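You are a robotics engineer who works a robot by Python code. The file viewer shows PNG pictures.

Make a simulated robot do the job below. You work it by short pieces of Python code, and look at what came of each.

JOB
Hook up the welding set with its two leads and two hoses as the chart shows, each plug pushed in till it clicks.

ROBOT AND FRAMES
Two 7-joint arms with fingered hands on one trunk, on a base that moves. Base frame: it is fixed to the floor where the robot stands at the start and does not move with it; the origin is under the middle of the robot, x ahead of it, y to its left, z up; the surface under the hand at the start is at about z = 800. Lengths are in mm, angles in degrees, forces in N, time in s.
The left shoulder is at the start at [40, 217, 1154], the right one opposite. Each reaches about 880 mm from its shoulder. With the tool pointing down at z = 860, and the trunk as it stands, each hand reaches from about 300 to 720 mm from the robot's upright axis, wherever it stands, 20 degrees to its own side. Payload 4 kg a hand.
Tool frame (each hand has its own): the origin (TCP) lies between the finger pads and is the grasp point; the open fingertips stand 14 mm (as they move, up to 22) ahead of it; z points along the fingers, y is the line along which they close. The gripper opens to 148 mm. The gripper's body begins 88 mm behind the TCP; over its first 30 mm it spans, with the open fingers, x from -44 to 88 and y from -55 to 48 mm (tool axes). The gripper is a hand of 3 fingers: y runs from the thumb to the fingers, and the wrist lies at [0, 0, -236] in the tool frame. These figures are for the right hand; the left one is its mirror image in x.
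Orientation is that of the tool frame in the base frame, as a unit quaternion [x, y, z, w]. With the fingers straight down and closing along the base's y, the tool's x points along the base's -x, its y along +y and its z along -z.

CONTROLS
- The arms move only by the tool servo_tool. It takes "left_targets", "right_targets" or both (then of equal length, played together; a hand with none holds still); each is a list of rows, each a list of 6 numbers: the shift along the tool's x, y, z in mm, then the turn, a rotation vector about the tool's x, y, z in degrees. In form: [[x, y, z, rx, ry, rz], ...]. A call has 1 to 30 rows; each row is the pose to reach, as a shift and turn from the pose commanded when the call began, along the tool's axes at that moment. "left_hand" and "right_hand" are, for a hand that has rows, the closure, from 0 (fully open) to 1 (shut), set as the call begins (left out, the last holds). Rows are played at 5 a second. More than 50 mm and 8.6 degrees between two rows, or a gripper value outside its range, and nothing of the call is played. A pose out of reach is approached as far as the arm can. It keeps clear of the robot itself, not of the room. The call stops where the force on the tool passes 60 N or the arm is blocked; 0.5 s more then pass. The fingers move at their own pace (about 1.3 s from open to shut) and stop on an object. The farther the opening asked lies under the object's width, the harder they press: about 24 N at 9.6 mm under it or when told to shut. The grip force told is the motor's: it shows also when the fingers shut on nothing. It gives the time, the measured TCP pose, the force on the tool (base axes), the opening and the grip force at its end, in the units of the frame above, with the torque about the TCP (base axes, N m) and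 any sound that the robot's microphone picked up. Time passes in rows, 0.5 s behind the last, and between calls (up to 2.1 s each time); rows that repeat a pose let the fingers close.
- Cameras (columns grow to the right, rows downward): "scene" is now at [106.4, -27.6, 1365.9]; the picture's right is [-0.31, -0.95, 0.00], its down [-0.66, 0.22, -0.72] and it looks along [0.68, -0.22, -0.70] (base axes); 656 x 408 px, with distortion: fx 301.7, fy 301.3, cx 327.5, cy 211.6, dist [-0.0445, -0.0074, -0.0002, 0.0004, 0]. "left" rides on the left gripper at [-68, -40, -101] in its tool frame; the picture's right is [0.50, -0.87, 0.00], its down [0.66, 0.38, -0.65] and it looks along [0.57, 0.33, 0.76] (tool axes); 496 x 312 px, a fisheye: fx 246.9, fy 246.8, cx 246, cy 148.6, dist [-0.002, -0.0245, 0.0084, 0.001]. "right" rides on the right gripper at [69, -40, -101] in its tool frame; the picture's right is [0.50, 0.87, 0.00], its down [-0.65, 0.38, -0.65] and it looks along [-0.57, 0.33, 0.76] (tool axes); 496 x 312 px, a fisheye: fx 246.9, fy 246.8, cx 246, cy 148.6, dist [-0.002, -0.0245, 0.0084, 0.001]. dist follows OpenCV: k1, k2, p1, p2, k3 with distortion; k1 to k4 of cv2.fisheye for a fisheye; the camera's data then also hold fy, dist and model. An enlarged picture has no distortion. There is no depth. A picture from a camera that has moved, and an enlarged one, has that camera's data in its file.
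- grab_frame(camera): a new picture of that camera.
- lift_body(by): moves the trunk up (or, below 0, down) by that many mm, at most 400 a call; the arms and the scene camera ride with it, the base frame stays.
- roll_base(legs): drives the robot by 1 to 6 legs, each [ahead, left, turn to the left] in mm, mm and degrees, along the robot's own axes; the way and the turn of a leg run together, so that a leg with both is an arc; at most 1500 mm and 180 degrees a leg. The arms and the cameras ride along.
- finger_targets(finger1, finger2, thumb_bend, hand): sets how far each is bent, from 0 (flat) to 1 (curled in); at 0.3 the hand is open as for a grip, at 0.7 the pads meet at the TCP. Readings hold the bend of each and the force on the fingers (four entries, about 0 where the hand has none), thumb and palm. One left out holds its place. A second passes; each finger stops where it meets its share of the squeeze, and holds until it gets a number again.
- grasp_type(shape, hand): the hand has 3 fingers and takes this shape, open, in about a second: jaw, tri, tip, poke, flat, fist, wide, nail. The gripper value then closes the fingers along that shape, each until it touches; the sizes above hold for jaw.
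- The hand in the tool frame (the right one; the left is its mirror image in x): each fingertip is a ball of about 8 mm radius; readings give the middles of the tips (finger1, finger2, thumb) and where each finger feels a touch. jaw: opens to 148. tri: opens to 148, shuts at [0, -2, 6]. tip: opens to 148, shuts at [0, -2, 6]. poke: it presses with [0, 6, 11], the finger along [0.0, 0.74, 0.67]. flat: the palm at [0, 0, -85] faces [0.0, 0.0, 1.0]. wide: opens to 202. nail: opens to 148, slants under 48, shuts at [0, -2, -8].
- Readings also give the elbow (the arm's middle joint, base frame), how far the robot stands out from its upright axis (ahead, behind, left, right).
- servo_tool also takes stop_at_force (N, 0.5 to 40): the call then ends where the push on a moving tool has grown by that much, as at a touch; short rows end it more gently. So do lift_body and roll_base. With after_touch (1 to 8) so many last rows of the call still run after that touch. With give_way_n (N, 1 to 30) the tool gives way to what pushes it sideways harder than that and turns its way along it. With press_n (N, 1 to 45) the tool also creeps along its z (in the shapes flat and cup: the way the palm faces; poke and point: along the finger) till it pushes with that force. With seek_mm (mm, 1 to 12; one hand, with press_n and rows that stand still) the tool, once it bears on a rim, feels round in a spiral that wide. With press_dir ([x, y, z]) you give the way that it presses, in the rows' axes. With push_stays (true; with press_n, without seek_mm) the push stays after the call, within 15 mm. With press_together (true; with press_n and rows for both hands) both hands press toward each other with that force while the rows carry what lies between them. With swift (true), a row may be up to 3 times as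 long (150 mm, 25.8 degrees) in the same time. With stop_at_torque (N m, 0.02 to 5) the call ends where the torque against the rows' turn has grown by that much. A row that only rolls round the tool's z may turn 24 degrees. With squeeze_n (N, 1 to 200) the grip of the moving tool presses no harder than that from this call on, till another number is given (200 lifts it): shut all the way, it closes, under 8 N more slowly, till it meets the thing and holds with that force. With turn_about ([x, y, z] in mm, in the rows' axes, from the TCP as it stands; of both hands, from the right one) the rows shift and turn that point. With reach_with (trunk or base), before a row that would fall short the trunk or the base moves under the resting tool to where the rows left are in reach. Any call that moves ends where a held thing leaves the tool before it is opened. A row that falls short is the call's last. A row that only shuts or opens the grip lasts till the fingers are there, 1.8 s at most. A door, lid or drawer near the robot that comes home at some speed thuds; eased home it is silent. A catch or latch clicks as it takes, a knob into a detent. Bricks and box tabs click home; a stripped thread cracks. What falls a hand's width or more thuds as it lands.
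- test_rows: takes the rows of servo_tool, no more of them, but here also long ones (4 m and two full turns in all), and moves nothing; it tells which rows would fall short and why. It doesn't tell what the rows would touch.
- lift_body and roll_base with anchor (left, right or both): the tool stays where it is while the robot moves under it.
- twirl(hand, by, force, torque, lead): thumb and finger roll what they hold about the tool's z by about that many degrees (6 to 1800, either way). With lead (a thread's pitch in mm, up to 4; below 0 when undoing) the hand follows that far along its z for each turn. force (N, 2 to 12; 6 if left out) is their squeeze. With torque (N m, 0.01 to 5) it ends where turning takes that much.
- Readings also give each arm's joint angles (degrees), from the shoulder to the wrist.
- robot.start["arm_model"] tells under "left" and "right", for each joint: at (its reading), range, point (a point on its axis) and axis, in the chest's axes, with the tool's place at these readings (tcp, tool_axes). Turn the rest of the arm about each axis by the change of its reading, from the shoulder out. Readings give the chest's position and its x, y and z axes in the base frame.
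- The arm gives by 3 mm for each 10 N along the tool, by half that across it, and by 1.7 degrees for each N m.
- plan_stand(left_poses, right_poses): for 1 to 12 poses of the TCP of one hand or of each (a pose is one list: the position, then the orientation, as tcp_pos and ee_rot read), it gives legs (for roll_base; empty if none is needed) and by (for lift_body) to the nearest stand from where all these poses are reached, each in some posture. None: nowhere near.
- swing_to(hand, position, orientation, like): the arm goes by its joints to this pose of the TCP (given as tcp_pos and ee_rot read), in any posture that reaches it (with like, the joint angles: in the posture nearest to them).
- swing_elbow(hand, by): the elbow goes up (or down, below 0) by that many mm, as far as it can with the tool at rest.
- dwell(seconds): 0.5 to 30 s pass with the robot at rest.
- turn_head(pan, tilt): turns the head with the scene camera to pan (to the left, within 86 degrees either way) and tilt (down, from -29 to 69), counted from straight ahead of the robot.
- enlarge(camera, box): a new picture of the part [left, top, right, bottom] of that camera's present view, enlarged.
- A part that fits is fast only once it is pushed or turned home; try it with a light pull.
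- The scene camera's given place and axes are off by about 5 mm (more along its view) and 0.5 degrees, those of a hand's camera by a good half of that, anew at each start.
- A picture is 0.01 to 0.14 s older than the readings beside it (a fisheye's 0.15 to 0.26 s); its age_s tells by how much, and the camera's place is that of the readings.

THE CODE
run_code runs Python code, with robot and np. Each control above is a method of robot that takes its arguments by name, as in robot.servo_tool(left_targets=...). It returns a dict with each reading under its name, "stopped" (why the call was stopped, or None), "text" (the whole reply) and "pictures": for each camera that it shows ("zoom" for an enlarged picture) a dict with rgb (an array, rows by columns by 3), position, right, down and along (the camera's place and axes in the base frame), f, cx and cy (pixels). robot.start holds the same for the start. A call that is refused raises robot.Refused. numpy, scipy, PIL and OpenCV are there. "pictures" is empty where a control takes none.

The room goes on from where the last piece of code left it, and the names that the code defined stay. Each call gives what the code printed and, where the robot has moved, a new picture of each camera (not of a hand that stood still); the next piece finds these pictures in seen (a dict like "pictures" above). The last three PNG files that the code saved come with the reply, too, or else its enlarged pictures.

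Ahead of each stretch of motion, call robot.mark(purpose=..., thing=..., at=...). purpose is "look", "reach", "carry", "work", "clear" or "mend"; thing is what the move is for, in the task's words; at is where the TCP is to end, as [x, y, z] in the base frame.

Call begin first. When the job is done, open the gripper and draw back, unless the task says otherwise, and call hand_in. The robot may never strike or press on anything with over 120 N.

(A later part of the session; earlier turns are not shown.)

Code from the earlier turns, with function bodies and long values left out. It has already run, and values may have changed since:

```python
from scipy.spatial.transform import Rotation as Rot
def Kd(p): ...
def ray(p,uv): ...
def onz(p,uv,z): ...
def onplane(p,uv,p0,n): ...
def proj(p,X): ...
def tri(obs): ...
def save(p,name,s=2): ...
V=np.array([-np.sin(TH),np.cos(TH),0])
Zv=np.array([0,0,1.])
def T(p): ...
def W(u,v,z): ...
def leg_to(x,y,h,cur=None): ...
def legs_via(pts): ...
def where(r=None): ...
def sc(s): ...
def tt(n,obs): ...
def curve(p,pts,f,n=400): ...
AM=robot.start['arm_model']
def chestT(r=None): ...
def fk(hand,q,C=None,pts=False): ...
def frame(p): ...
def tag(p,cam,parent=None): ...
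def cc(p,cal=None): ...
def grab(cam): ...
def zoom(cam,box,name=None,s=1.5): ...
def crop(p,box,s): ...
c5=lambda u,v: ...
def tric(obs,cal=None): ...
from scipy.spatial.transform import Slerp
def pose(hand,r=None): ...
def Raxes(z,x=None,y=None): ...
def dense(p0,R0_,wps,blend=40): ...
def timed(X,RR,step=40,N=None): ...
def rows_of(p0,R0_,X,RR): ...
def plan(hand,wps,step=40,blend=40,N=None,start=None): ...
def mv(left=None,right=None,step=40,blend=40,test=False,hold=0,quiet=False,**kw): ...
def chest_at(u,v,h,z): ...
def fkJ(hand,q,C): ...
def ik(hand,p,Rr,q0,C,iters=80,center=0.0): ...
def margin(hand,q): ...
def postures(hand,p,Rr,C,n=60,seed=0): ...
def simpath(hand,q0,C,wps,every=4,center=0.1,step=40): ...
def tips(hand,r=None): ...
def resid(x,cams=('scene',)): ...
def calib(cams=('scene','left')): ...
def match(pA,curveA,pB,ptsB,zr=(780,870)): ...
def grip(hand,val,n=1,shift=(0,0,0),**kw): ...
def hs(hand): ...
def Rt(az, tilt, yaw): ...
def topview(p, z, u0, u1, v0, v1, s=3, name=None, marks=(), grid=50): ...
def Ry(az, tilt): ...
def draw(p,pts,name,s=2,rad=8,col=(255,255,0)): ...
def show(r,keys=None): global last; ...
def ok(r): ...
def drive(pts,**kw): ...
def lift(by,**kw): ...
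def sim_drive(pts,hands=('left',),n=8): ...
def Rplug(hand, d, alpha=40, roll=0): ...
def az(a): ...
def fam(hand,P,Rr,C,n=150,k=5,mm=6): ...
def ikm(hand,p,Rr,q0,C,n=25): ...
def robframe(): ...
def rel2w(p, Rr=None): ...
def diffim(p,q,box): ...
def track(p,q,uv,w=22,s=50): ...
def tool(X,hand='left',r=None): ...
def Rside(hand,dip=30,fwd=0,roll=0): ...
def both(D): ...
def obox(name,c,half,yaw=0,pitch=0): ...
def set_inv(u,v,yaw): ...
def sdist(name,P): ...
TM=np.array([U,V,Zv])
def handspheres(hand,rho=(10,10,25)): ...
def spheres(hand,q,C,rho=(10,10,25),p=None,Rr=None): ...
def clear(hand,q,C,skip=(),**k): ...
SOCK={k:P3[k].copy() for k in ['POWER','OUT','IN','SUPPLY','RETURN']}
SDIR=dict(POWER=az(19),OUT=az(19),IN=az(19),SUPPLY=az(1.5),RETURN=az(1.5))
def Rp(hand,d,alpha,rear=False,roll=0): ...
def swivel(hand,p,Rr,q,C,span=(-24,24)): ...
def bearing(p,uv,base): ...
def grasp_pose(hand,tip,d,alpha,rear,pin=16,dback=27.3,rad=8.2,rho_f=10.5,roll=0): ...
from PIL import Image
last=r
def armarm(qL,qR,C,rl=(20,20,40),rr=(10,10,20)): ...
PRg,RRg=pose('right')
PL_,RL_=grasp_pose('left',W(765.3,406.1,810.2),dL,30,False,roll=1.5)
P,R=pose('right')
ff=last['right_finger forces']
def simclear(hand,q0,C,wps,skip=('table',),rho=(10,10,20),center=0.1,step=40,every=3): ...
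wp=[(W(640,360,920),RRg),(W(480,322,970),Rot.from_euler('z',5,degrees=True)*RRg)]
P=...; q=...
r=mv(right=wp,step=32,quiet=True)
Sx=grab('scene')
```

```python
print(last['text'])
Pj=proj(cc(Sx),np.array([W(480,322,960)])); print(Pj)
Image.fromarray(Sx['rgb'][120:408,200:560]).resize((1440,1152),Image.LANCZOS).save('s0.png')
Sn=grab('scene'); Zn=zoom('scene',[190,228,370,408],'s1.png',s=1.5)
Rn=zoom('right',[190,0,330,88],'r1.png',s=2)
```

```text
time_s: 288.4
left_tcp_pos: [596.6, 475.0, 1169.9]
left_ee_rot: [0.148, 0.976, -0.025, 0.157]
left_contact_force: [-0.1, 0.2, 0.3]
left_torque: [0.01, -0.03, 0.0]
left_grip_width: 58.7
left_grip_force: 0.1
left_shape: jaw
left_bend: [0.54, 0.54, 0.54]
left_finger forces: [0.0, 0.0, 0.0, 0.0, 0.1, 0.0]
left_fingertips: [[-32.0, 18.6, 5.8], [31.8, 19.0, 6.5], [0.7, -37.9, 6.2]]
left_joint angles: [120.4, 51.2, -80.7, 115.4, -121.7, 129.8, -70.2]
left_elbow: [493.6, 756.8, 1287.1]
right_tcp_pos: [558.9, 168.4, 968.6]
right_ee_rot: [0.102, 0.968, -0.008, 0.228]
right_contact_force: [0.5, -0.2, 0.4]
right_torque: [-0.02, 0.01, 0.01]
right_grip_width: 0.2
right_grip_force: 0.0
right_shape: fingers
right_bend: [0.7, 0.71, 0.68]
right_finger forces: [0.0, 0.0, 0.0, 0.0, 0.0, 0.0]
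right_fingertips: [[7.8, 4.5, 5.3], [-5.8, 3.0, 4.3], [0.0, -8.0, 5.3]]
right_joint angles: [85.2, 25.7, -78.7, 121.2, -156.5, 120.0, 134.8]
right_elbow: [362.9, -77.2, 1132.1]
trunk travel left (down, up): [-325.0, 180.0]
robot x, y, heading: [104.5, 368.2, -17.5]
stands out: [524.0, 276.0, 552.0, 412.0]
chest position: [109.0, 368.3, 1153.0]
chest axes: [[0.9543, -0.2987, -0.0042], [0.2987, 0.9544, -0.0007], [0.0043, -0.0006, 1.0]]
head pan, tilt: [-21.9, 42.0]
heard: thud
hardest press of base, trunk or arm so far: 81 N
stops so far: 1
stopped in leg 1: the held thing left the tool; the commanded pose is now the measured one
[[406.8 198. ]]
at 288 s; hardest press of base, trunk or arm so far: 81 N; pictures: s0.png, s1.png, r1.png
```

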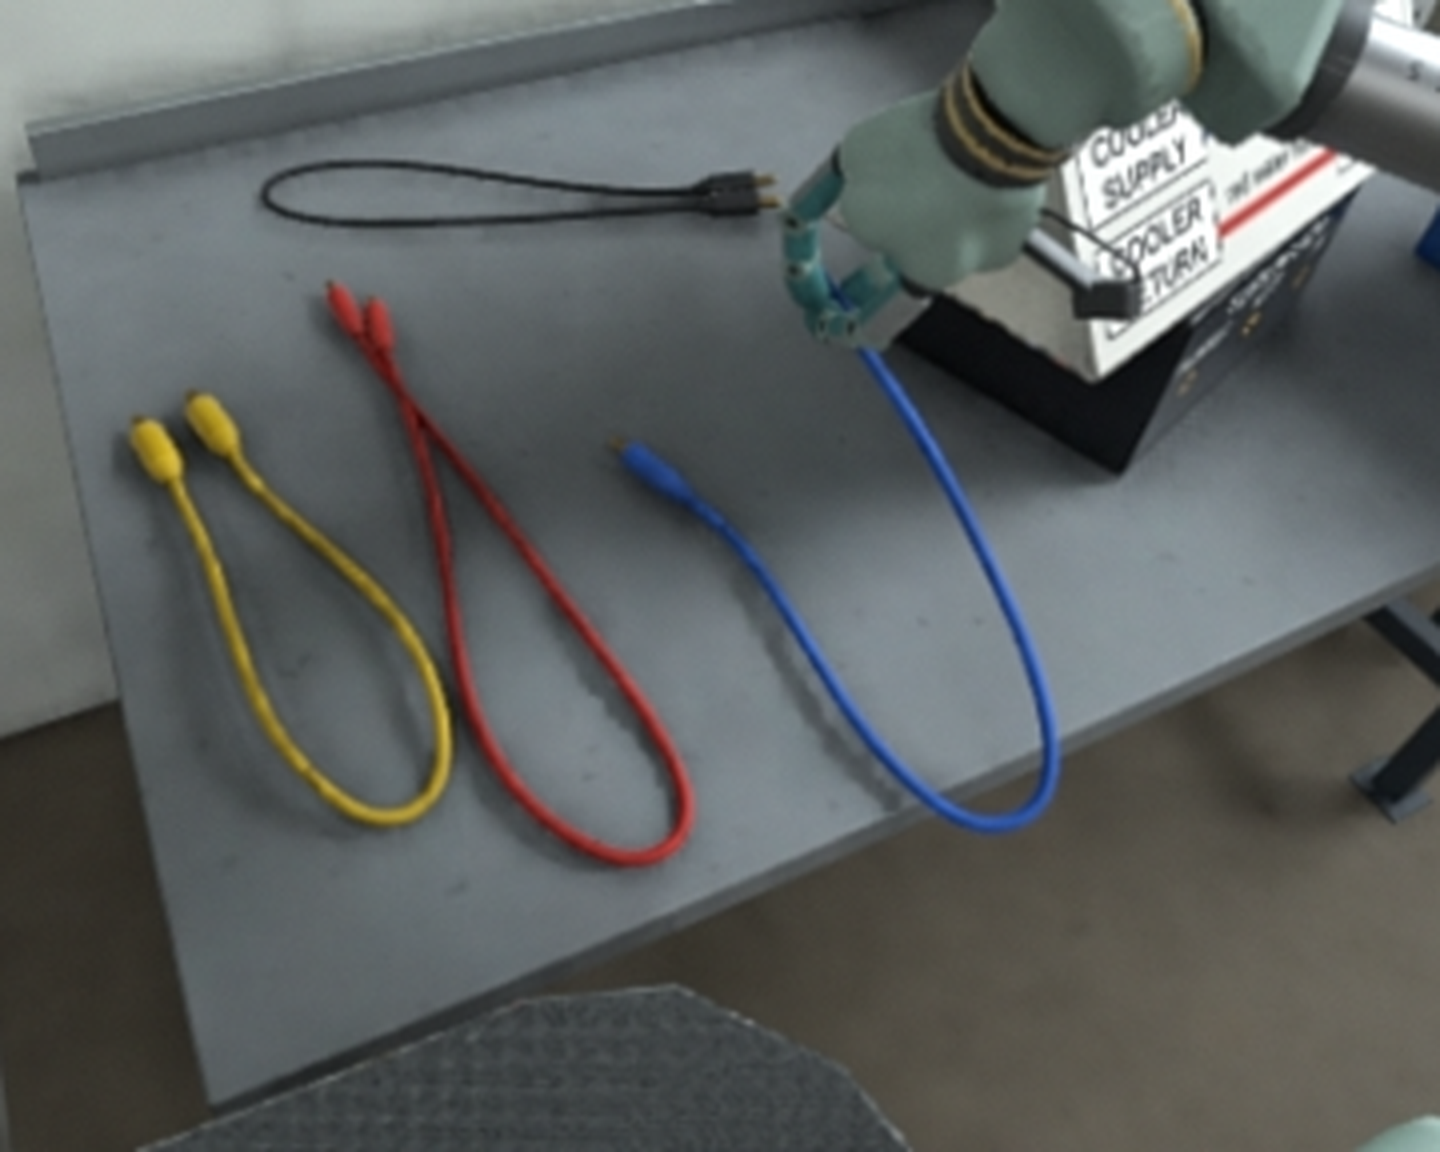

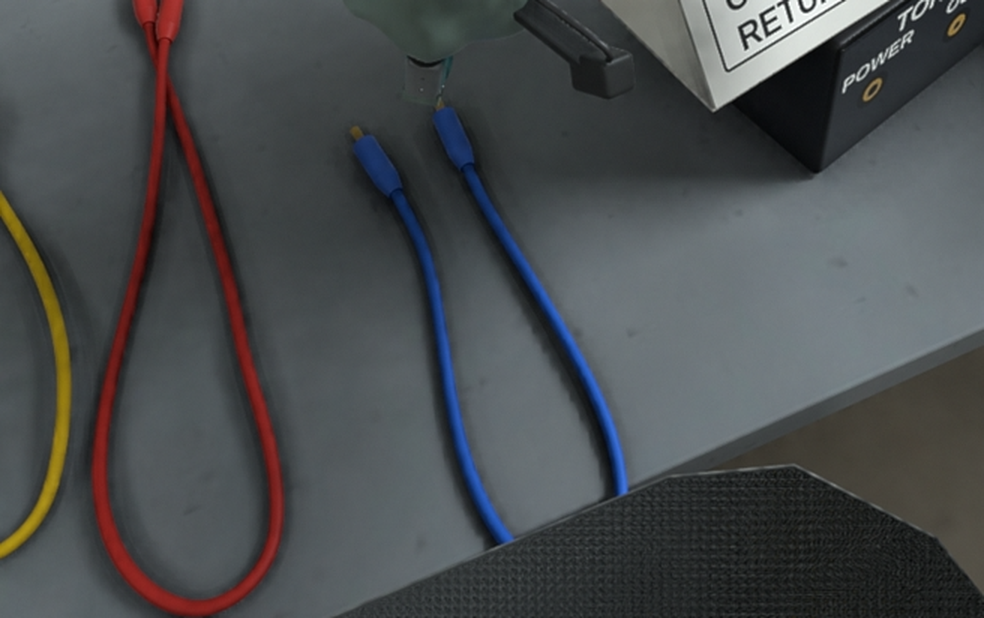

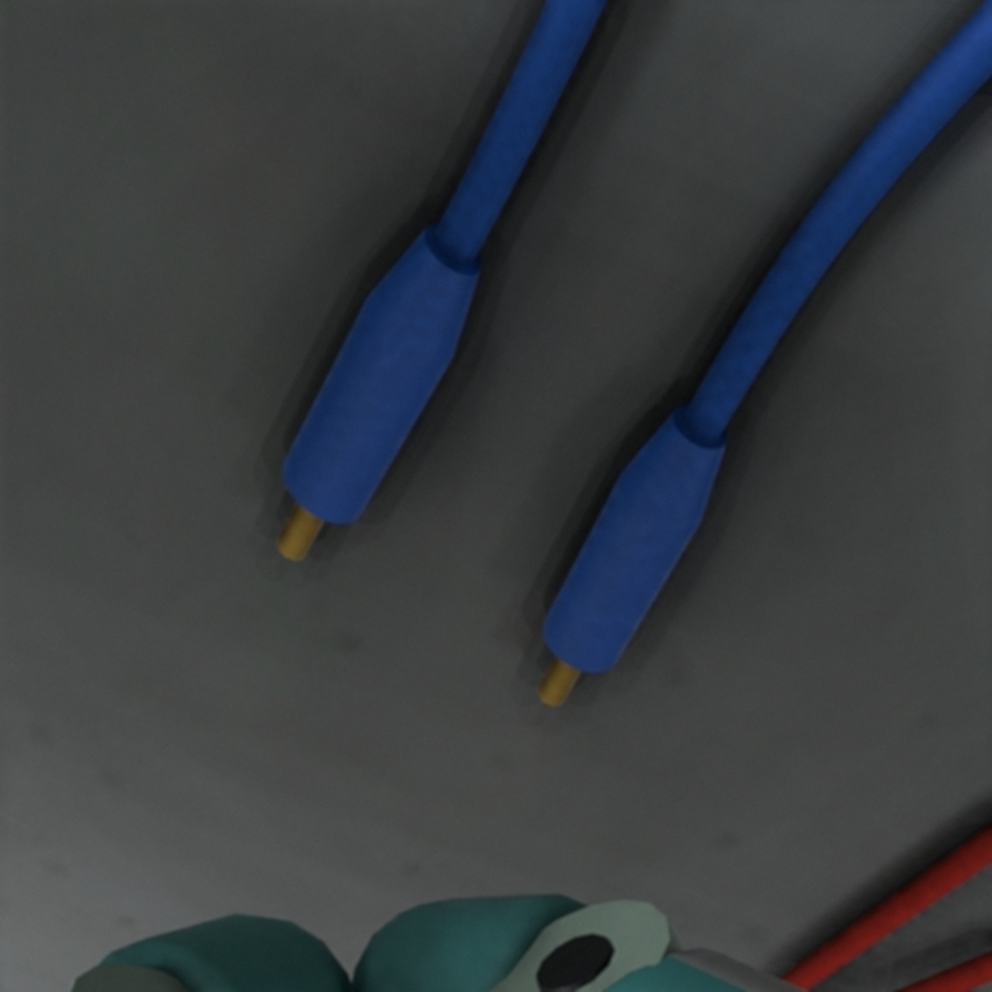

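```python
s4=lambda x,y:np.array([200+(x+.5)/4-.5,120+(y+.5)/4-.5])
c=cc(Sx)
print('apex',[T(onz(c,s4(1000,826),z)) for z in (780,806,830,860)])
print('B tip',T(onz(c,s4(615,443),809)),'B tail',T(onz(c,s4(690,493),809)))
# the strand that leaves the hand, taken as lying in the plug's upright plane
d=az(5); nrm=np.cross(Zv,d); c0=W(480.4,322.9,968.6)+(Rot.from_euler('z',5,degrees=True)*RRg).apply([0,-7,10])
print(T(c0))
for xy in [(838,298),(868,352),(910,420),(960,510),(1005,600),(1040,690),(1050,760)]:
    print(xy,T(onplane(c,s4(*xy),c0,nrm)).round(),[T(onz(c,s4(*xy),z))[:2].round().tolist() for z in (850,900,950)])
Ll=grab('left'); print(T(onz(cc(Ll),(430,90),806)))
zoom('left',[380,20,496,120],'l1.png',s=1.5)
zoom('left',[120,70,220,133],'l2.png',s=1.5)
zoom('right',[180,85,310,167],'r1.png',s=1.5);
```

```text
apex [array([264.9, 315.2, 780. ]), array([256.5, 330.4, 806. ]), array([248.8, 344.4, 830. ]), array([239.2, 361.9, 860. ])]
B tip [564.7 399.  809. ] B tail [508.3 373.6 809. ]
[485.5 316.7 959.4]
(838, 298) [482. 316. 967.] [[601.0, 216.0], [550.0, 259.0], [500.0, 302.0]]
(868, 352) [452. 314. 953.] [[545.0, 229.0], [500.0, 270.0], [455.0, 312.0]]
(910, 420) [413. 310. 937.] [[482.0, 240.0], [442.0, 281.0], [403.0, 321.0]]
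(960, 510) [368. 306. 914.] [[409.0, 256.0], [377.0, 295.0], [345.0, 334.0]]
(1005, 600) [326. 303. 890.] [[347.0, 273.0], [321.0, 310.0], [295.0, 347.0]]
(1040, 690) [290. 300. 861.] [[295.0, 292.0], [274.0, 327.0], [252.0, 363.0]]
(1050, 760) [269. 298. 828.] [[261.0, 313.0], [243.0, 346.0], [225.0, 379.0]]
[258.9 345.5 806. ]
at 288 s; hardest press of base, trunk or arm so far: 81 N; pictures: l1.png, l2.png, r1.png
```

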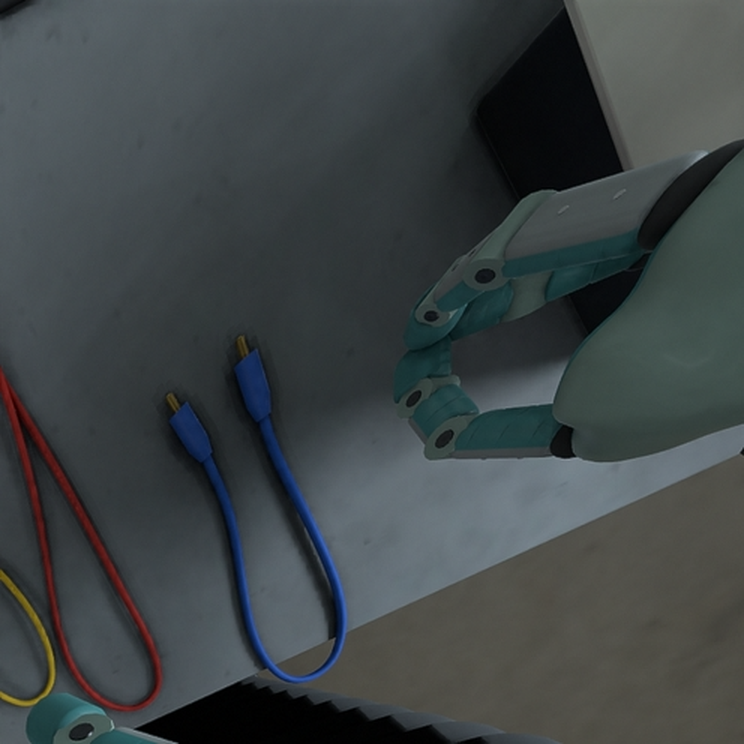

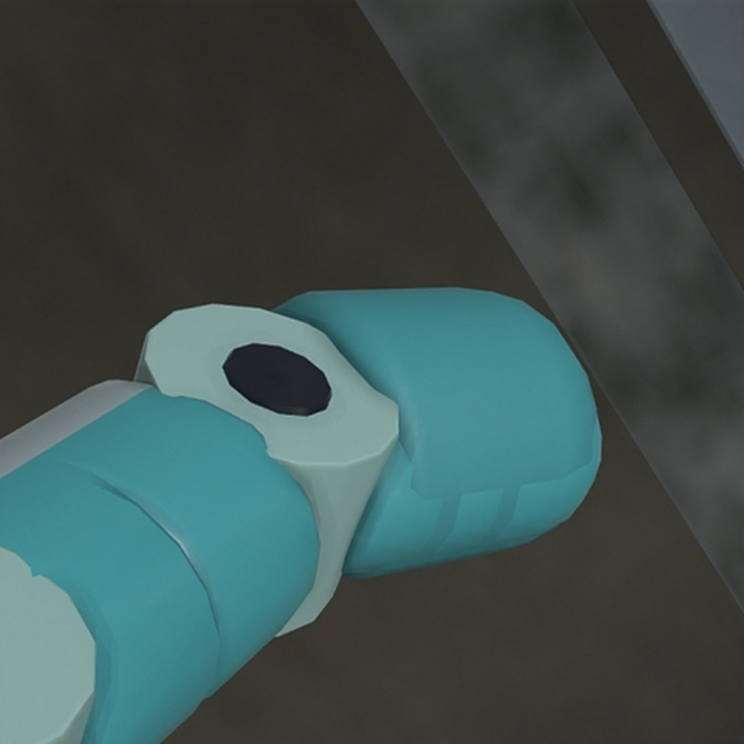

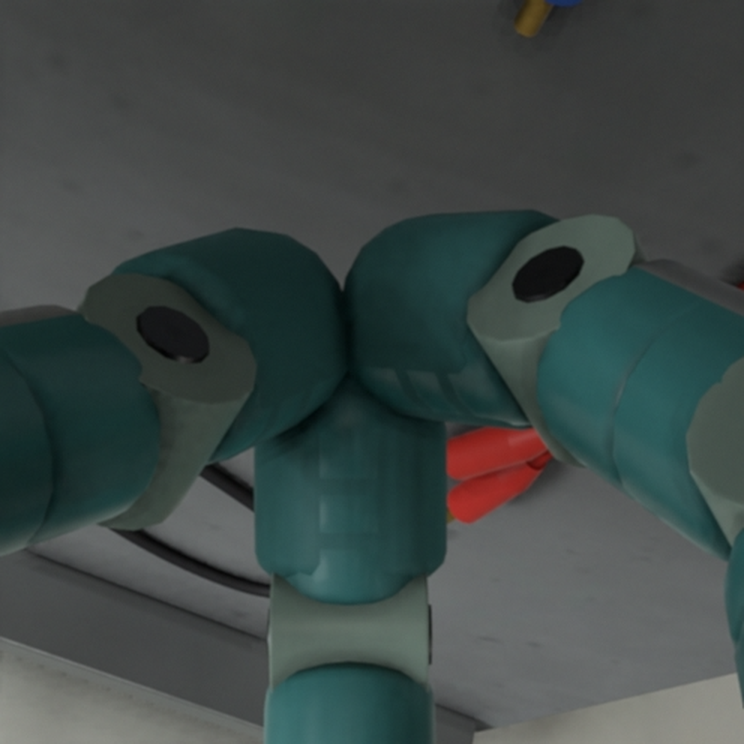

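```python
print(Rn['rgb'].shape)
f2=sc(2); cR=cc(Rn)
for nm,pts in (('right',[(291,553),(322,492),(453,253)]),('left',[(551,699),(578,648),(700,430)])):
    for z in (808,810): print(nm,z,[T(onz(cR,f2(*x),z)).tolist() for x in pts])
Ll2=zoom('left',[395,0,445,50],'l1.png',s=2)
Sn2=zoom('scene',[225,245,290,310],'s1.png',s=1.5)
```

```text
(496, 496, 3)
right 808 [[577.4683674266535, 335.9853541767551, 808.0], [561.8686769163672, 333.5980272513241, 808.0], [512.0623254080226, 327.2469146786738, 808.0]]
right 810 [[575.6790190206888, 335.4496327442143, 810.0], [560.2190045911302, 333.0836814010835, 810.0], [510.8586078258913, 326.7894352458679, 810.0]]
left 808 [[571.5675526819996, 395.06689599555585, 808.0], [557.58099106427, 390.47094756048244, 808.0], [508.77790060104337, 375.4650952566044, 808.0]]
left 810 [[569.8310388291366, 394.00217187548304, 810.0], [555.9697097029319, 389.447374517363, 810.0], [507.6035910116014, 374.5758812019793, 810.0]]
at 288 s; hardest press of base, trunk or arm so far: 81 N; pictures: l1.png, s1.png
```

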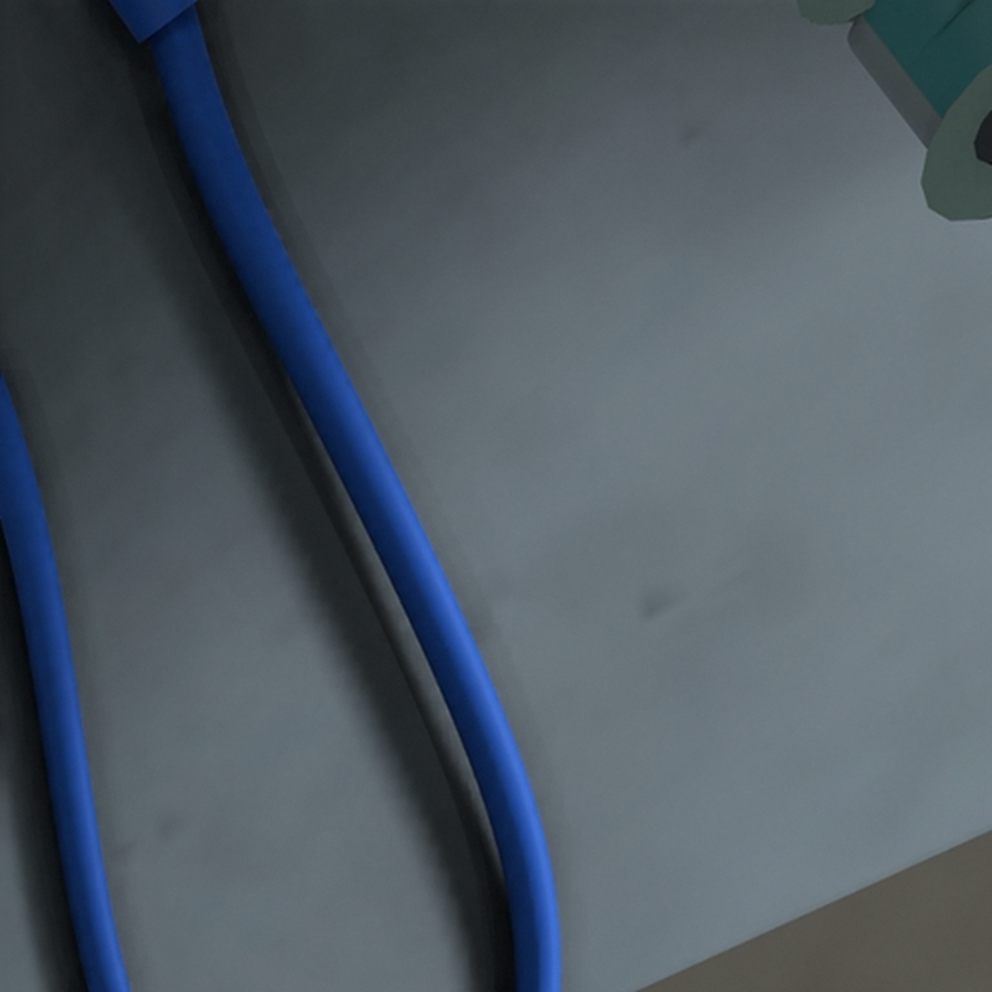

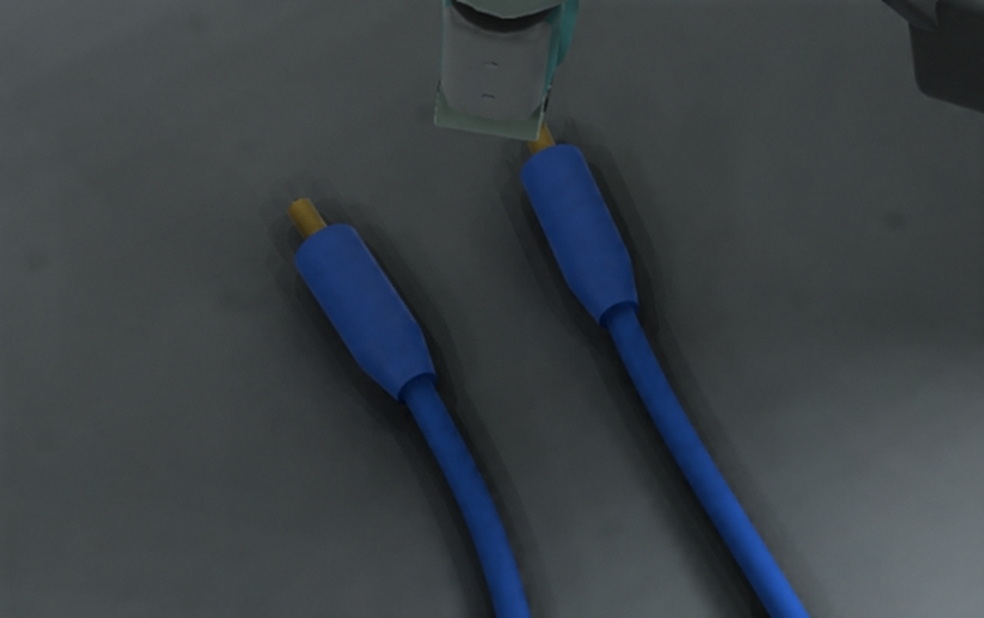

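```python
np.set_printoptions(precision=1,suppress=True,linewidth=170)
f15=sc(1.5)
print(tric([(Rn,f2(551,699)),(Sn2,f15(300,205))]))
for a_,b_ in (((551,699),(300,205)),((700,430),(418,388)),((453,253),(619,314))):
    X=tric([(Rn,f2(*a_)),(Sn2,f15(*b_))]); X=X[0] if isinstance(X,tuple) else X; print(T(X), T(onz(cc(Sn2),f15(*b_),809)))
tipL=W(570.7,394.5,809.5); dL=az(17.3); tipRr=W(576.6,335.7,809.5); dRr=az(7.6)
def cage_pose(hand,tip,d,alpha,rear,dback=22,pin=16,y=-4.7,lift=0):
    Rr=Rp(hand,d,alpha,rear,0); c=tip-d*(pin+dback)+Zv*lift
    return c-Rr.apply([0,y,6]),Rr
qL0=np.array(last['left_joint angles']); qR0=np.array(last['right_joint angles'])
print(AM['left']['range'])
for base in [(-11,383,0),(-90,383,0),(-90,330,0),(-140,330,0)]:
    C=chest_at(*base,1153); print(base)
    q=qL0
    for al,lf,sh in [(0,0,0),(30,12,0),(62,35,0),(62,50,130)]:
        p,Rr=cage_pose('left',tipL+V*sh,dL,al,False,lift=lf)
        q,e=ikm('left',p,Rr,q,C); M,P=fk('left',q,C,True); print('  L',al,q.round(),e,'elb',T(P[3]).round(),'wr',T(P[5]).round(),clear('left',q,C,rho=(15,15,15))[:2])
    q=qR0
    for al,lf in [(0,0),(26,10),(45,20)]:
        p,Rr=cage_pose('right',tipRr,dRr,al,True,lift=lf)
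        q,e=ikm('right',p,Rr,q,C); M,P=fk('right',q,C,True); print('  R',al,q.round(),e,'elb',T(P[3]).round(),'wr',T(P[5]).round(),clear('right',q,C,skip=('table',))[:2])
```

```text
(array([654.9, 202.9, 816.5]), [0.5, 0.5])
[563.6 390.4 816.5] [569.4 390.9 809. ]
[505.8 373.5 811. ] [506.  373.3 809. ]
[508.  325.6 812.8] [509.5 325.  809. ]
[[-66.0, 170.0], [-23.0, 147.0], [-147.0, 147.0], [2.0, 144.0], [-164.0, 164.0], [-164.0, 164.0], [-172.0, 172.0]]
(-11, 383, 0)
  L 0 [  84.    8. -101.   73. -119.   92.  -34.] 31 elb [ 394.  622. 1114.] wr [ 533.  388. 1051.] [(-1, 'table', 'finger'), (95, 'chartbase', 'finger')]
  L 30 [  95.    3. -121.   97. -143.   86.    7.] 21 elb [ 396.  592. 1172.] wr [ 418.  352. 1031.] [(5, 'table', 'finger'), (89, 'chartbase', 'cam')]
  L 62 [ 101.  -19. -144.  103. -163.  104.   35.] 1 elb [ 369.  467. 1195.] wr [329. 324. 958.] [(18, 'table', 'finger'), (91, 'chartbase', 'cam')]
  L 62 [ 108.   -8. -146.  121. -163.   99.   49.] -1 elb [ 379.  532. 1242.] wr [ 313.  409. 1000.] [(39, 'table', 'finger'), (185, 'chartbase', 'finger')]
  R 0 [  84.   14. -101.   76. -120.   92.  118.] 37 elb [ 390.  107. 1115.] wr [ 538.  335. 1051.] [(-30, 'chart', 'fore'), (45, 'chartbase', 'finger')]
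  R 26 [  86.   22. -107.  104. -149.   82.  152.] 15 elb [ 379.   60. 1121.] wr [ 433.  321. 1037.] [(9, 'chart', 'fore'), (53, 'chartbase', 'finger')]
  R 45 [  90.   20. -121.  117. -163.   86.  171.] -1 elb [ 382.   67. 1141.] wr [ 366.  312. 1006.] [(37, 'chart', 'fore'), (62, 'chartbase', 'finger')]
(-90, 383, 0)
  L 0 [  82.   -4.  -98.   38. -117.   95.  -59.] 19 elb [ 310.  548. 1102.] wr [ 533.  388. 1051.] [(-1, 'table', 'finger'), (95, 'chartbase', 'finger')]
  L 30 [  91.    2. -117.   77. -138.   81.   -9.] 25 elb [ 317.  584. 1148.] wr [ 418.  352. 1031.] [(5, 'table', 'finger'), (89, 'chartbase', 'cam')]
  L 62 [  97.  -13. -142.   88. -163.   94.   26.] 1 elb [ 303.  500. 1174.] wr [329. 324. 958.] [(18, 'table', 'finger'), (91, 'chartbase', 'cam')]
  L 62 [ 105.   -1. -146.  105. -163.   88.   39.] -1 elb [ 310.  578. 1225.] wr [323. 425. 992.] [(35, 'table', 'finger'), (197, 'chartbase', 'finger')]
  R 0 [  83.    3.  -98.   44. -117.   94.   96.] 26 elb [ 314.  177. 1104.] wr [ 538.  335. 1051.] [(9, 'chart', 'fore'), (45, 'chartbase', 'finger')]
  R 26 [  86.   17. -106.   85. -138.   73.  140.] 26 elb [ 307.   86. 1121.] wr [ 433.  321. 1037.] [(35, 'chart', 'fore'), (53, 'chartbase', 'finger')]
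  R 45 [  89.   18. -119.   99. -163.   70.  171.] -1 elb [ 306.   77. 1137.] wr [ 369.  313. 1001.] [(60, 'chart', 'fore'), (63, 'chartbase', 'finger')]
(-90, 330, 0)
  L 0 [  83.    5.  -98.   48. -118.   94.  -58.] 28 elb [ 314.  553. 1105.] wr [ 533.  388. 1051.] [(-1, 'table', 'finger'), (95, 'chartbase', 'finger')]
  L 30 [  92.    9. -118.   84. -139.   79.   -8.] 25 elb [ 316.  580. 1156.] wr [ 418.  352. 1031.] [(5, 'table', 'finger'), (89, 'chartbase', 'cam')]
  L 62 [ 100.   -9. -146.   96. -163.   90.   34.] -1 elb [ 307.  472. 1194.] wr [327. 317. 963.] [(19, 'table', 'finger'), (88, 'chartbase', 'cam')]
  L 62 [ 106.    6. -146.  110. -163.   87.   40.] -1 elb [ 309.  566. 1232.] wr [ 323.  409. 1002.] [(35, 'table', 'finger'), (186, 'chartbase', 'finger')]
  R 0 [  82.   -7.  -98.   31. -117.   95.   92.] 16 elb [ 306.  188. 1101.] wr [ 538.  335. 1051.] [(15, 'chart', 'fore'), (45, 'chartbase', 'finger')]
  R 26 [  85.   10. -105.   79. -139.   75.  141.] 25 elb [ 314.   81. 1115.] wr [ 433.  321. 1037.] [(33, 'chart', 'fore'), (53, 'chartbase', 'finger')]
  R 45 [  88.   11. -118.   94. -163.   73.  171.] -1 elb [ 314.   72. 1132.] wr [ 369.  313. 1001.] [(57, 'chart', 'fore'), (62, 'chartbase', 'finger')]
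(-140, 330, 0)
  L 0 [  80.  -12.  -89.    5. -123.   96.  -84.] -1 elb [ 248.  444. 1097.] wr [ 519.  391. 1052.] [(0, 'table', 'finger'), (101, 'chartbase', 'finger')]
  L 30 [  76.  -22. -101.    3. -125.   88. -122.] -1 elb [ 218.  383. 1071.] wr [ 476.  293. 1012.] [(-30, 'table', 'finger'), (35, 'chartbase', 'cam')]
  L 62 [  62.  -22. -104.    3. -120.   74. -166.] -1 elb [187. 384. 993.] wr [422. 293. 873.] [(-46, 'table', 'body'), (64, 'chartbase', 'fore')]
  L 62 [  37.  -22. -109.    3. -118.   83. -171.] -1 elb [ 94. 384. 888.] wr [259. 293. 682.] [(22, 'table', 'fore'), (229, 'torch', 'fore')]
  R 0 [  80.  -15.  -81.    9. -132.   95.   78.] -1 elb [ 241.  238. 1098.] wr [ 504.  324. 1053.] [(44, 'chartbase', 'finger'), (50, 'chart', 'fore')]
  R 26 [  94.    1. -126.   65. -111.   53. -171.] -1 elb [ 267.  132. 1166.] wr [ 427.  322. 1037.] [(56, 'chart', 'fore'), (65, 'chartbase', 'body')]
  R 45 [ 100.   -2. -142.   81. -147.   46. -167.] 5 elb [ 264.  143. 1196.] wr [ 369.  313. 1000.] [(61, 'chartbase', 'finger'), (76, 'chart', 'fore')]
at 288 s; hardest press of base, trunk or arm so far: 81 N; pictures: none, as the robot has not moved
```

```python
def mg(hand,q):
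    rg=np.array(AM[hand]['range']); return float(np.minimum(q-rg[:,0],rg[:,1]-q).min())
def follow(hand,q,C,poses,n=3,center=0.1,skip=('table',),rho=(15,15,15)):
    out=[]; q=np.array(q,float); prev=None
    for (p,Rr) in poses:
        if prev is None: q,e=ik(hand,p,Rr,q,C,center=center); em=e; m=mg(hand,q); c=clear(hand,q,C,skip=skip,rho=rho)[0]
        else:
            sl=Slerp([0,1],Rot.concatenate([prev[1],Rr])); em=0; m=99; c=(999,)
            for t in np.arange(1,n+1)/n:
                q,e=ik(hand,prev[0]*(1-t)+p*t,sl(t),q,C,center=center); em=max(em,e); m=min(m,mg(hand,q)); c=min(c,clear(hand,q,C,skip=skip,rho=rho)[0])
        prev=(p,Rr); out.append((q.copy(),em,m,c))
    return out
Lp=[cage_pose('left',tipL,dL,0,False),cage_pose('left',tipL,dL,30,False,lift=12),cage_pose('left',tipL+V*130,az(0),62,False,lift=60)]
Rp_=[cage_pose('right',tipRr+V*15,dRr,0,True),cage_pose('right',tipRr+V*15,dRr,38,True,lift=15)]
res=[]
for u in (-60,-90,-120):
  for v_ in (350,400,450):
    for h in (-15,0,12):
      for z in (1050,1100,1153,1200):
        C=chest_at(u,v_,h,z)
        a_=follow('left',[83,5,-98,48,-118,94,-58],C,Lp); b_=follow('right',[83,3,-98,44,-117,94,96],C,Rp_)
        if max(x[1] for x in a_+b_)<1:
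            res.append((min(min(x[2] for x in a_+b_),min(x[3][0] for x in b_)/1.5),u,v_,h,z,[round(x[2]) for x in a_],[round(x[2]) for x in b_],min(x[3] for x in b_),a_[-1][0].round()))
for x in sorted(res,key=lambda x:-x[0])[:20]: print(x)
```

```text
at 288 s; hardest press of base, trunk or arm so far: 81 N; pictures: none, as the robot has not moved
```

```python
for base in [(-90,400,0,1153),(-90,400,0,1050),(-60,400,0,1100),(-90,450,-15,1100),(-90,350,-15,1100)]:
    C=chest_at(*base); print(base)
    for x in follow('left',[83,5,-98,48,-118,94,-58],C,Lp,n=6): print('  L',x[0].round(),round(x[1]),round(x[2]),x[3],T(fk('left',x[0],C,True)[1][3]).round())
    for x in follow('right',[83,3,-98,44,-117,94,96],C,Rp_,n=6): print('  R',x[0].round(),round(x[1]),round(x[2]),x[3],T(fk('right',x[0],C,True)[1][3]).round())
print(AM['right']['range'])
```

```text
(-90, 400, 0, 1153)
  L [  82.   -7.  -98.   33. -117.   95.  -61.] 0 16 (95, 'chartbase', 'finger') [ 306.  543. 1100.]
  L [  87.    1. -110.   74. -144.   87.  -14.] 0 20 (88, 'chartbase', 'cam') [ 316.  594. 1125.]
  L [ 109.    4. -146.  115. -163.   80.   42.] 130 1 (114, 'chartbase', 'cam') [ 305.  629. 1249.]
  R [  83.    3.  -98.   45. -117.   94.   96.] 0 26 (17, 'chart', 'fore') [ 314.  192. 1105.]
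  R [  82.   21. -104.   95. -160.   75.  152.] 0 4 (17, 'chart', 'fore') [ 298.   80. 1097.]
(-90, 400, 0, 1050)
  L [  92.   -5.  -98.   40. -115.  105.  -62.] 0 18 (95, 'chartbase', 'finger') [ 313.  559. 1063.]
  L [  97.    3. -105.   79. -139.   95.  -21.] 0 21 (88, 'chartbase', 'cam') [ 315.  605. 1088.]
  L [ 121.   13. -146.  120. -163.   76.   31.] 85 1 (114, 'chartbase', 'cam') [ 273.  681. 1214.]
  R [  93.    5.  -98.   50. -115.  104.   94.] 0 28 (7, 'chart', 'fore') [ 317.  180. 1067.]
  R [  92.   23. -100.  100. -151.   83.  146.] 0 13 (6, 'chart', 'fore') [ 299.   70. 1060.]
(-60, 400, 0, 1100)
  L [  88.    1.  -97.   55. -118.  100.  -49.] 0 24 (95, 'chartbase', 'finger') [ 346.  593. 1084.]
  L [  93.    3. -108.   86. -144.   94.  -12.] 0 20 (88, 'chartbase', 'cam') [ 347.  610. 1112.]
  L [ 117.    6. -146.  125. -163.   84.   40.] 113 1 (114, 'chartbase', 'cam') [ 318.  637. 1244.]
  R [  88.   10.  -98.   62. -118.   99.  104.] 0 33 (-12, 'chart', 'fore') [ 346.  151. 1088.]
  R [  88.   23. -103.  105. -159.   84.  153.] 0 5 (-6, 'chart', 'fore') [ 328.   67. 1082.]
(-90, 450, -15, 1100)
  L [  88.   14.  -97.   59. -119.  100.  -43.] 0 37 (95, 'chartbase', 'finger') [ 370.  612. 1085.]
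  L [  94.   14. -110.   87. -144.   97.   -9.] 0 20 (88, 'chartbase', 'cam') [ 370.  614. 1115.]
  L [ 116.   16. -146.  127. -163.   92.   36.] 103 1 (114, 'chartbase', 'cam') [ 346.  649. 1238.]
  R [  86.  -22. -103.    8. -110.  101.   66.] 9 1 (60, 'chartbase', 'finger') [ 252.  304. 1072.]
  R [  59.  -22. -124.    3. -110.  163. -105.] 791 1 (41, 'chartbase', 'cam') [202. 314. 921.]
(-90, 350, -15, 1100)
  L [  88.   29.  -97.   74. -119.   99.  -43.] 0 45 (95, 'chartbase', 'finger') [ 367.  610. 1089.]
  L [  94.   29. -110.  101. -148.   97.   -9.] 0 16 (88, 'chartbase', 'cam') [ 367.  613. 1116.]
  L [ 118.   40. -146.  135. -163.   93.   20.] 168 1 (114, 'chartbase', 'cam') [ 323.  694. 1214.]
  R [  86.  -22. -104.    8. -109.   99.   76.] 63 1 (-28, 'chartbase', 'body') [ 252.  205. 1071.]
  R [  87.   -4. -103.   77. -147.   72.  143.] 83 1 (-3, 'chartbase', 'body') [ 258.   93. 1077.]
[[-66.0, 170.0], [-23.0, 147.0], [-147.0, 147.0], [2.0, 144.0], [-164.0, 164.0], [-164.0, 164.0], [-172.0, 172.0]]
at 288 s; hardest press of base, trunk or arm so far: 81 N; pictures: none, as the robot has not moved
```

```python
Lp=[cage_pose('left',tipL,dL,0,False),cage_pose('left',tipL,dL,30,False,lift=12),cage_pose('left',tipL+V*10,az(5),65,False,lift=55)]
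for z in (1050,1000,950,900):
  for base in [(-90,380,0),(-90,300,0),(-110,250,0)]:
    C=chest_at(*base,z); a_=follow('left',[93,5,-88,48,-110,104,-58],C,Lp,n=5)
    print(z,base,[(round(x[1]),round(x[2])) for x in a_],a_[0][0].round(),a_[-1][0].round(),T(fk('left',a_[-1][0],C,True)[1][3]).round())
Rp_=[cage_pose('right',tipRr+V*15,dRr,0,True),cage_pose('right',tipRr+V*15,dRr,40,True,lift=15)]
for z in (1050,1000,950):
  for base in [(-90,430,0),(-80,480,0),(-70,530,0)]:
    C=chest_at(*base,z); a_=follow('right',[93,5,-98,50,-115,104,94],C,Rp_,n=5)
    print(z,base,[(round(x[1]),round(x[2]),x[3][0]) for x in a_],a_[0][0].round(),a_[-1][0].round(),T(fk('right',a_[-1][0],C,True)[1][3]).round())
print(SOCK['IN'],T(SOCK['IN']),SDIR['IN'])
for z in (1150,1050,1000,950):
  for base in [(-80,-370,30),(-170,-350,10),(-200,-400,19),(-200,-300,0)]:
    C=chest_at(*base,z); p,Rr=cage_pose('left',SOCK['IN'],SDIR['IN'],65,False,y=0)
    q,e=ikm('left',p,Rr,[90,20,-90,90,-130,60,0],C); print('IN',z,base,q.round(),e,T(fk('left',q,C,True)[1][3]).round())
```

```text
1050 (-90, 380, 0) [(0, 22), (0, 23), (16, 1)] [  92.   -1.  -97.   45. -116.  105.  -61.] [ 118.   -6. -144.  109. -163.   83.   33.] [ 281.  539. 1198.]
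1050 (-90, 300, 0) [(0, 35), (0, 21), (60, 1)] [  93.   12.  -97.   57. -117.  104.  -61.] [ 120.    2. -146.  117. -163.   82.   37.] [ 280.  516. 1213.]
1050 (-110, 250, 0) [(0, 37), (0, 21), (86, 1)] [  93.   14.  -98.   51. -116.  104.  -69.] [ 119.   12. -146.  117. -163.   79.   33.] [ 259.  525. 1204.]
1000 (-90, 380, 0) [(0, 22), (0, 25), (3, 1)] [  97.   -1.  -97.   43. -115.  110.  -64.] [ 120.   -0. -136.  111. -163.   86.   22.] [ 276.  576. 1169.]
1000 (-90, 300, 0) [(0, 34), (0, 24), (35, 1)] [  98.   11.  -97.   56. -116.  109.  -64.] [ 126.    6. -146.  119. -163.   79.   32.] [ 261.  538. 1196.]
1000 (-110, 250, 0) [(0, 37), (0, 24), (61, 1)] [  98.   14.  -99.   50. -115.  109.  -72.] [ 124.   15. -146.  118. -163.   76.   27.] [ 239.  547. 1183.]
950 (-90, 380, 0) [(0, 20), (0, 24), (0, 1)] [ 102.   -3.  -98.   39. -114.  115.  -69.] [ 120.    7. -125.  111. -163.   92.    7.] [ 275.  616. 1121.]
950 (-90, 300, 0) [(0, 33), (0, 27), (10, 1)] [ 103.   10.  -98.   52. -114.  114.  -68.] [ 127.   14. -136.  119. -163.   82.   17.] [ 250.  586. 1152.]
950 (-110, 250, 0) [(0, 35), (0, 28), (27, 1)] [ 103.   12. -100.   47. -114.  115.  -77.] [ 126.   22. -138.  118. -163.   77.   13.] [ 222.  586. 1139.]
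900 (-90, 380, 0) [(0, 17), (0, 22), (0, 3)] [ 107.   -6. -101.   31. -113.  122.  -78.] [ 121.   11. -116.  110. -161.   96.   -5.] [ 269.  639. 1077.]
900 (-90, 300, 0) [(0, 31), (0, 31), (0, 1)] [ 108.    8. -100.   47. -113.  120.  -75.] [ 123.   23. -120.  118. -163.   91.   -4.] [ 249.  634. 1080.]
900 (-110, 250, 0) [(0, 33), (0, 31), (0, 1)] [ 107.   10. -102.   40. -113.  121.  -84.] [ 124.   30. -123.  116. -163.   83.   -6.] [ 214.  626. 1071.]
1050 (-90, 430, 0) [(0, 33, 8), (0, 10, 10)] [  93.   10.  -98.   53. -115.  104.   93.] [  91.   28.  -99.  104. -154.   82.  145.] [ 288.   71. 1053.]
1050 (-80, 480, 0) [(0, 41, 7), (0, 9, 12)] [  94.   18.  -98.   62. -115.  103.   94.] [  90.   36.  -98.  109. -155.   81.  142.] [ 275.   75. 1047.]
1050 (-70, 530, 0) [(0, 48, 11), (0, 10, 17)] [  94.   25.  -99.   68. -116.  102.   93.] [  88.   44.  -96.  112. -154.   79.  138.] [ 256.   84. 1041.]
1000 (-90, 430, 0) [(0, 32, 8), (0, 15, 8)] [  98.    9.  -99.   52. -114.  108.   90.] [  96.   28.  -97.  104. -149.   85.  142.] [ 286.   69. 1034.]
1000 (-80, 480, 0) [(0, 41, 7), (0, 15, 9)] [  99.   18.  -99.   61. -114.  108.   91.] [  95.   36.  -96.  109. -149.   84.  138.] [ 273.   74. 1027.]
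1000 (-70, 530, 0) [(0, 48, 11), (0, 16, 14)] [  99.   25.  -99.   67. -114.  107.   90.] [  94.   44.  -94.  113. -148.   83.  134.] [ 254.   83. 1020.]
950 (-90, 430, 0) [(0, 31, 12), (0, 20, 8)] [ 103.    8. -100.   49. -112.  113.   85.] [ 101.   28.  -95.  103. -144.   88.  137.] [ 282.   70. 1013.]
950 (-80, 480, 0) [(0, 39, 10), (0, 20, 9)] [ 104.   16. -100.   58. -113.  113.   87.] [ 100.   36.  -93.  108. -144.   88.  134.] [ 270.   75. 1005.]
950 (-70, 530, 0) [(0, 47, 13), (0, 21, 14)] [ 104.   24. -100.   65. -113.  112.   86.] [  99.   44.  -92.  112. -143.   86.  130.] [252.  84. 997.]
[ 440.  -236.8  862.7] [490.9 -93.6 862.7] [1. 0. 0.]
IN 1150 (-80, -370, 30) [ 110.  -21. -146.  107. -163.   78.   52.] -1 [ 200. -124. 1242.]
IN 1150 (-170, -350, 10) [ 105.    0. -146.  103. -163.   81.   41.] -1 [ 188.  -81. 1225.]
IN 1150 (-200, -400, 19) [ 101.   -2. -146.   87. -163.   65.   38.] -1 [ 120.  -90. 1199.]
IN 1150 (-200, -300, 0) [ 105.    6. -146.  103. -163.   85.   38.] -1 [ 201.  -64. 1220.]
IN 1050 (-80, -370, 30) [ 123.  -15. -146.  114. -163.   72.   48.] -1 [ 166. -104. 1222.]
IN 1050 (-170, -350, 10) [ 118.    6. -146.  110. -163.   78.   34.] -1 [ 159.  -52. 1199.]
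IN 1050 (-200, -400, 19) [ 113.    2. -146.   94. -163.   62.   31.] -1 [  96.  -73. 1175.]
IN 1050 (-200, -300, 0) [ 117.   11. -146.  110. -163.   84.   30.] -1 [ 175.  -32. 1193.]
IN 1000 (-80, -370, 30) [ 130.  -12. -146.  115. -163.   67.   45.] -1 [ 141.  -99. 1211.]
IN 1000 (-170, -350, 10) [ 123.    8. -146.  111. -163.   75.   29.] -1 [ 139.  -39. 1182.]
IN 1000 (-200, -400, 19) [ 116.    7. -140.   95. -163.   63.   20.] -1 [  78.  -47. 1144.]
IN 1000 (-200, -300, 0) [ 122.   13. -146.  111. -163.   82.   25.] -1 [ 157.  -16. 1174.]
IN 950 (-80, -370, 30) [ 127.    1. -131.  115. -163.   74.   21.] -1 [ 116.  -22. 1157.]
IN 950 (-170, -350, 10) [ 124.   17. -135.  111. -163.   81.   12.] 1 [ 121.    7. 1132.]
IN 950 (-200, -400, 19) [ 117.   12. -130.   96. -159.   67.    5.] 5 [  61.  -20. 1101.]
IN 950 (-200, -300, 0) [ 124.   20. -137.  111. -162.   87.   11.] 2 [ 143.   21. 1131.]
at 288 s; hardest press of base, trunk or arm so far: 81 N; pictures: none, as the robot has not moved
```

```python
def fams(hand,p,Rr,C,n=50):
    out=[]
    for q in postures(hand,p,Rr,C,n=n):
        q2,m=ikm(hand,p,Rr,q,C,n=40)
        if m>=0 and not any(np.abs(q2-o[0]).max()<25 for o in out): out.append((q2,m))
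    return sorted(out,key=lambda x:-x[1])
for rear in (False,True):
    C=chest_at(-90,380,0,1153)
    for nm,(p,Rr) in (('pick',cage_pose('left',tipL,dL,0,rear)),('lean',cage_pose('left',tipL+V*60,az(10),65,rear,lift=55))):
        for q,m in fams('left',p,Rr,C): print('rear',rear,nm,q.round(),m,'elb',T(fk('left',q,C,True)[1][3]).round())
    C=chest_at(-170,-350,10,1200); p,Rr=cage_pose('left',SOCK['IN'],SDIR['IN'],65,rear,y=0)
    for q,m in fams('left',p,Rr,C): print('rear',rear,'IN',q.round(),m,'elb',T(fk('left',q,C,True)[1][3]).round())
```

```text
rear False pick [  83.   -3. -100.   39. -116.   94.  -59.] 20 elb [ 311.  549. 1104.]
rear False pick [ 63. -16. -15.  39. 140. 129. -97.] 7 elb [ 275.  490. 1020.]
rear False pick [  90.   -6. -125.   39.  142.  -82.  170.] 2 elb [ 312.  535. 1137.]
rear False pick [  62.  -22.    6.   39.   29. -127.  166.] 1 elb [ 265.  462. 1022.]
rear False lean [  70.   18. -100.  104.   42. -115. -129.] 41 elb [ 284.  685. 1028.]
rear False lean [ 40.  13. -59. 104. 127. 107. -58.] 36 elb [197. 654. 888.]
rear False lean [ 21.  -7. -27. 104.  -9. -86. 148.] 16 elb [107. 536. 828.]
rear False IN [  70.   24. -106.   96.   29.  -94. -134.] 38 elb [ 127.   50. 1074.]
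rear False IN [ 33.  16. -48.  96. 136.  84. -54.] 28 elb [ 27. -15. 911.]
rear False IN [ 21.  -1. -22.  96.  -7. -71. 144.] 22 elb [  -8. -117.  871.]
rear True pick [  78.   -6.  -82.   34.  108. -103.   -1.] 17 elb [ 305.  533. 1083.]
rear True pick [  82.   -6.  -97.   34. -119.   96.  119.] 17 elb [ 308.  533. 1099.]
rear True pick [ 64. -17. -14.  34. 142. 125.  86.] 6 elb [ 277.  482. 1032.]
rear True lean [  52.   16.  -76.  102.   27. -113.   29.] 39 elb [240. 672. 941.]
rear True lean [ 38.  10. -56. 102. 125. 106. 119.] 33 elb [190. 637. 879.]
rear True IN [ 50.  25. -77.  96.  17. -92.  22.] 48 elb [ 77.  43. 988.]
rear True IN [ 30.  13. -43.  96. 135.  82. 123.] 29 elb [ 19. -30. 901.]
rear True IN [  85.   17. -130.   96.  163.   92. -169.] 1 elb [ 165.   16. 1149.]
at 288 s; hardest press of base, trunk or arm so far: 81 N; pictures: none, as the robot has not moved
```

```python
for hand in ('left','right'):
    q=np.array(last[hand+'_joint angles']); M,P=fk(hand,q,chestT(),True); print(hand,[T(x).round() for x in P],T(M[:3,3]).round())
x,Rm,P,A=fkJ('right',np.array(last['right_joint angles']),chestT()); print((A@TM.T).round(2))
for base in [(-80,-370,30,1260),(-80,-370,15,1260),(-70,-300,0,1260),(-70,-200,0,1280)]:
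    C=chest_at(*base); print(base)
    for s_ in ('SUPPLY','RETURN'):
        p,Rr=cage_pose('right',SOCK[s_]+SDIR[s_]*16,SDIR[s_],26,True,dback=28,y=-7)
        for q,m in fams('right',p,Rr,C,n=30)[:3]: print('  ',s_,q.round(),m,'elb',T(fk('right',q,C,True)[1][3]).round(),clear('right',q,C,skip=('table',)))
```

```text
left [array([  28.,  532., 1154.]), array([  28.,  602., 1153.]), array([  87.,  687., 1188.]), array([ 242.,  868., 1285.]), array([ 290.,  802., 1331.]), array([ 346.,  634., 1395.]), array([ 364.,  634., 1343.])] [ 421.  633. 1172.]
right [array([  29.,  239., 1154.]), array([  29.,  169., 1154.]), array([ 127.,  121., 1146.]), array([ 370.,   37., 1132.]), array([ 392.,  127., 1148.]), array([ 375.,  313., 1181.]), array([ 399.,  316., 1131.])] [479. 330. 970.]
[[ 0.  -1.   0. ]
 [-0.1 -0.  -1. ]
 [ 0.9 -0.4 -0.1]
 [-0.  -0.2  1. ]
 [-0.1  1.   0.2]
 [-0.4  0.6 -0.7]
 [ 0.4  0.1 -0.9]]
(-80, -370, 30, 1260)
   SUPPLY [ 63.  34. -69.  61.  69. -81.  -8.] 57 elb [ 403. -548. 1125.] [(3, 'cooler', 'finger'), (6, 'inv', 'fore'), (26, 'handle', 'fore')]
   SUPPLY [ 53.  28. -43.  61.  58. -91. -15.] 51 elb [ 381. -532. 1079.] [(-30, 'inv', 'elbow'), (3, 'cooler', 'finger'), (10, 'handle', 'fore')]
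   SUPPLY [  77.   35. -103.   61. -133.   65.  141.] 31 elb [ 422. -542. 1187.] [(3, 'cooler', 'finger'), (17, 'inv', 'fore'), (38, 'handle', 'fore')]
   RETURN [ 55.  47. -62.  71.  70. -79. -15.] 70 elb [ 387. -639. 1122.] [(3, 'cooler', 'finger'), (7, 'inv', 'fore'), (21, 'work', 'cam')]
   RETURN [ 43.  39. -34.  71.  61. -91. -22.] 62 elb [ 364. -616. 1067.] [(-12, 'inv', 'fore'), (3, 'cooler', 'finger'), (21, 'work', 'cam')]
   RETURN [  75.   49. -101.   71. -134.   61.  138.] 30 elb [ 410. -634. 1192.] [(3, 'cooler', 'finger'), (17, 'inv', 'fore'), (20, 'work', 'cam')]
(-80, -370, 15, 1260)
   SUPPLY [  76.    5. -101.   28. -121.   61.  120.] 28 elb [ 359. -480. 1166.] [(-6, 'handle', 'fore'), (3, 'cooler', 'finger'), (9, 'inv', 'fore')]
   SUPPLY [ 71.   5. -77.  28.  72. -68. -29.] 28 elb [ 353. -481. 1147.] [(-15, 'handle', 'fore'), (3, 'cooler', 'finger'), (5, 'inv', 'fore')]
   SUPPLY [ 62. -10.  14.  28. 135.  75.  86.] 13 elb [ 323. -430. 1116.] [(-53, 'handle', 'fore'), (-9, 'inv', 'fore'), (3, 'cooler', 'finger')]
   RETURN [ 67.  23. -74.  49.  72. -71. -27.] 46 elb [ 358. -599. 1135.] [(3, 'cooler', 'finger'), (5, 'inv', 'fore'), (21, 'work', 'cam')]
   RETURN [  77.   24. -103.   49. -124.   59.  124.] 40 elb [ 371. -596. 1179.] [(3, 'cooler', 'finger'), (12, 'inv', 'fore'), (20, 'work', 'cam')]
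   RETURN [ 56.  17. -39.  49.  52. -84. -35.] 40 elb [ 337. -573. 1086.] [(-9, 'inv', 'fore'), (3, 'cooler', 'finger'), (21, 'work', 'cam')]
(-70, -300, 0, 1260)
   RETURN [  74.   -1.  -94.   12. -111.   56.   90.] 22 elb [ 321. -481. 1159.] [(3, 'cooler', 'finger'), (5, 'inv', 'fore'), (20, 'work', 'cam')]
   RETURN [ 72.  -1. -76.  11.  82. -59. -60.] 22 elb [ 321. -480. 1158.] [(3, 'cooler', 'finger'), (3, 'inv', 'fore'), (20, 'work', 'cam')]
   RETURN [ 70.  -9.  45.  12. 118.  61.  73.] 14 elb [ 320. -477. 1157.] [(1, 'inv', 'fore'), (3, 'cooler', 'finger'), (7, 'handle', 'fore')]
(-70, -200, 0, 1280)
at 288 s; hardest press of base, trunk or arm so far: 81 N; pictures: none, as the robot has not moved
```

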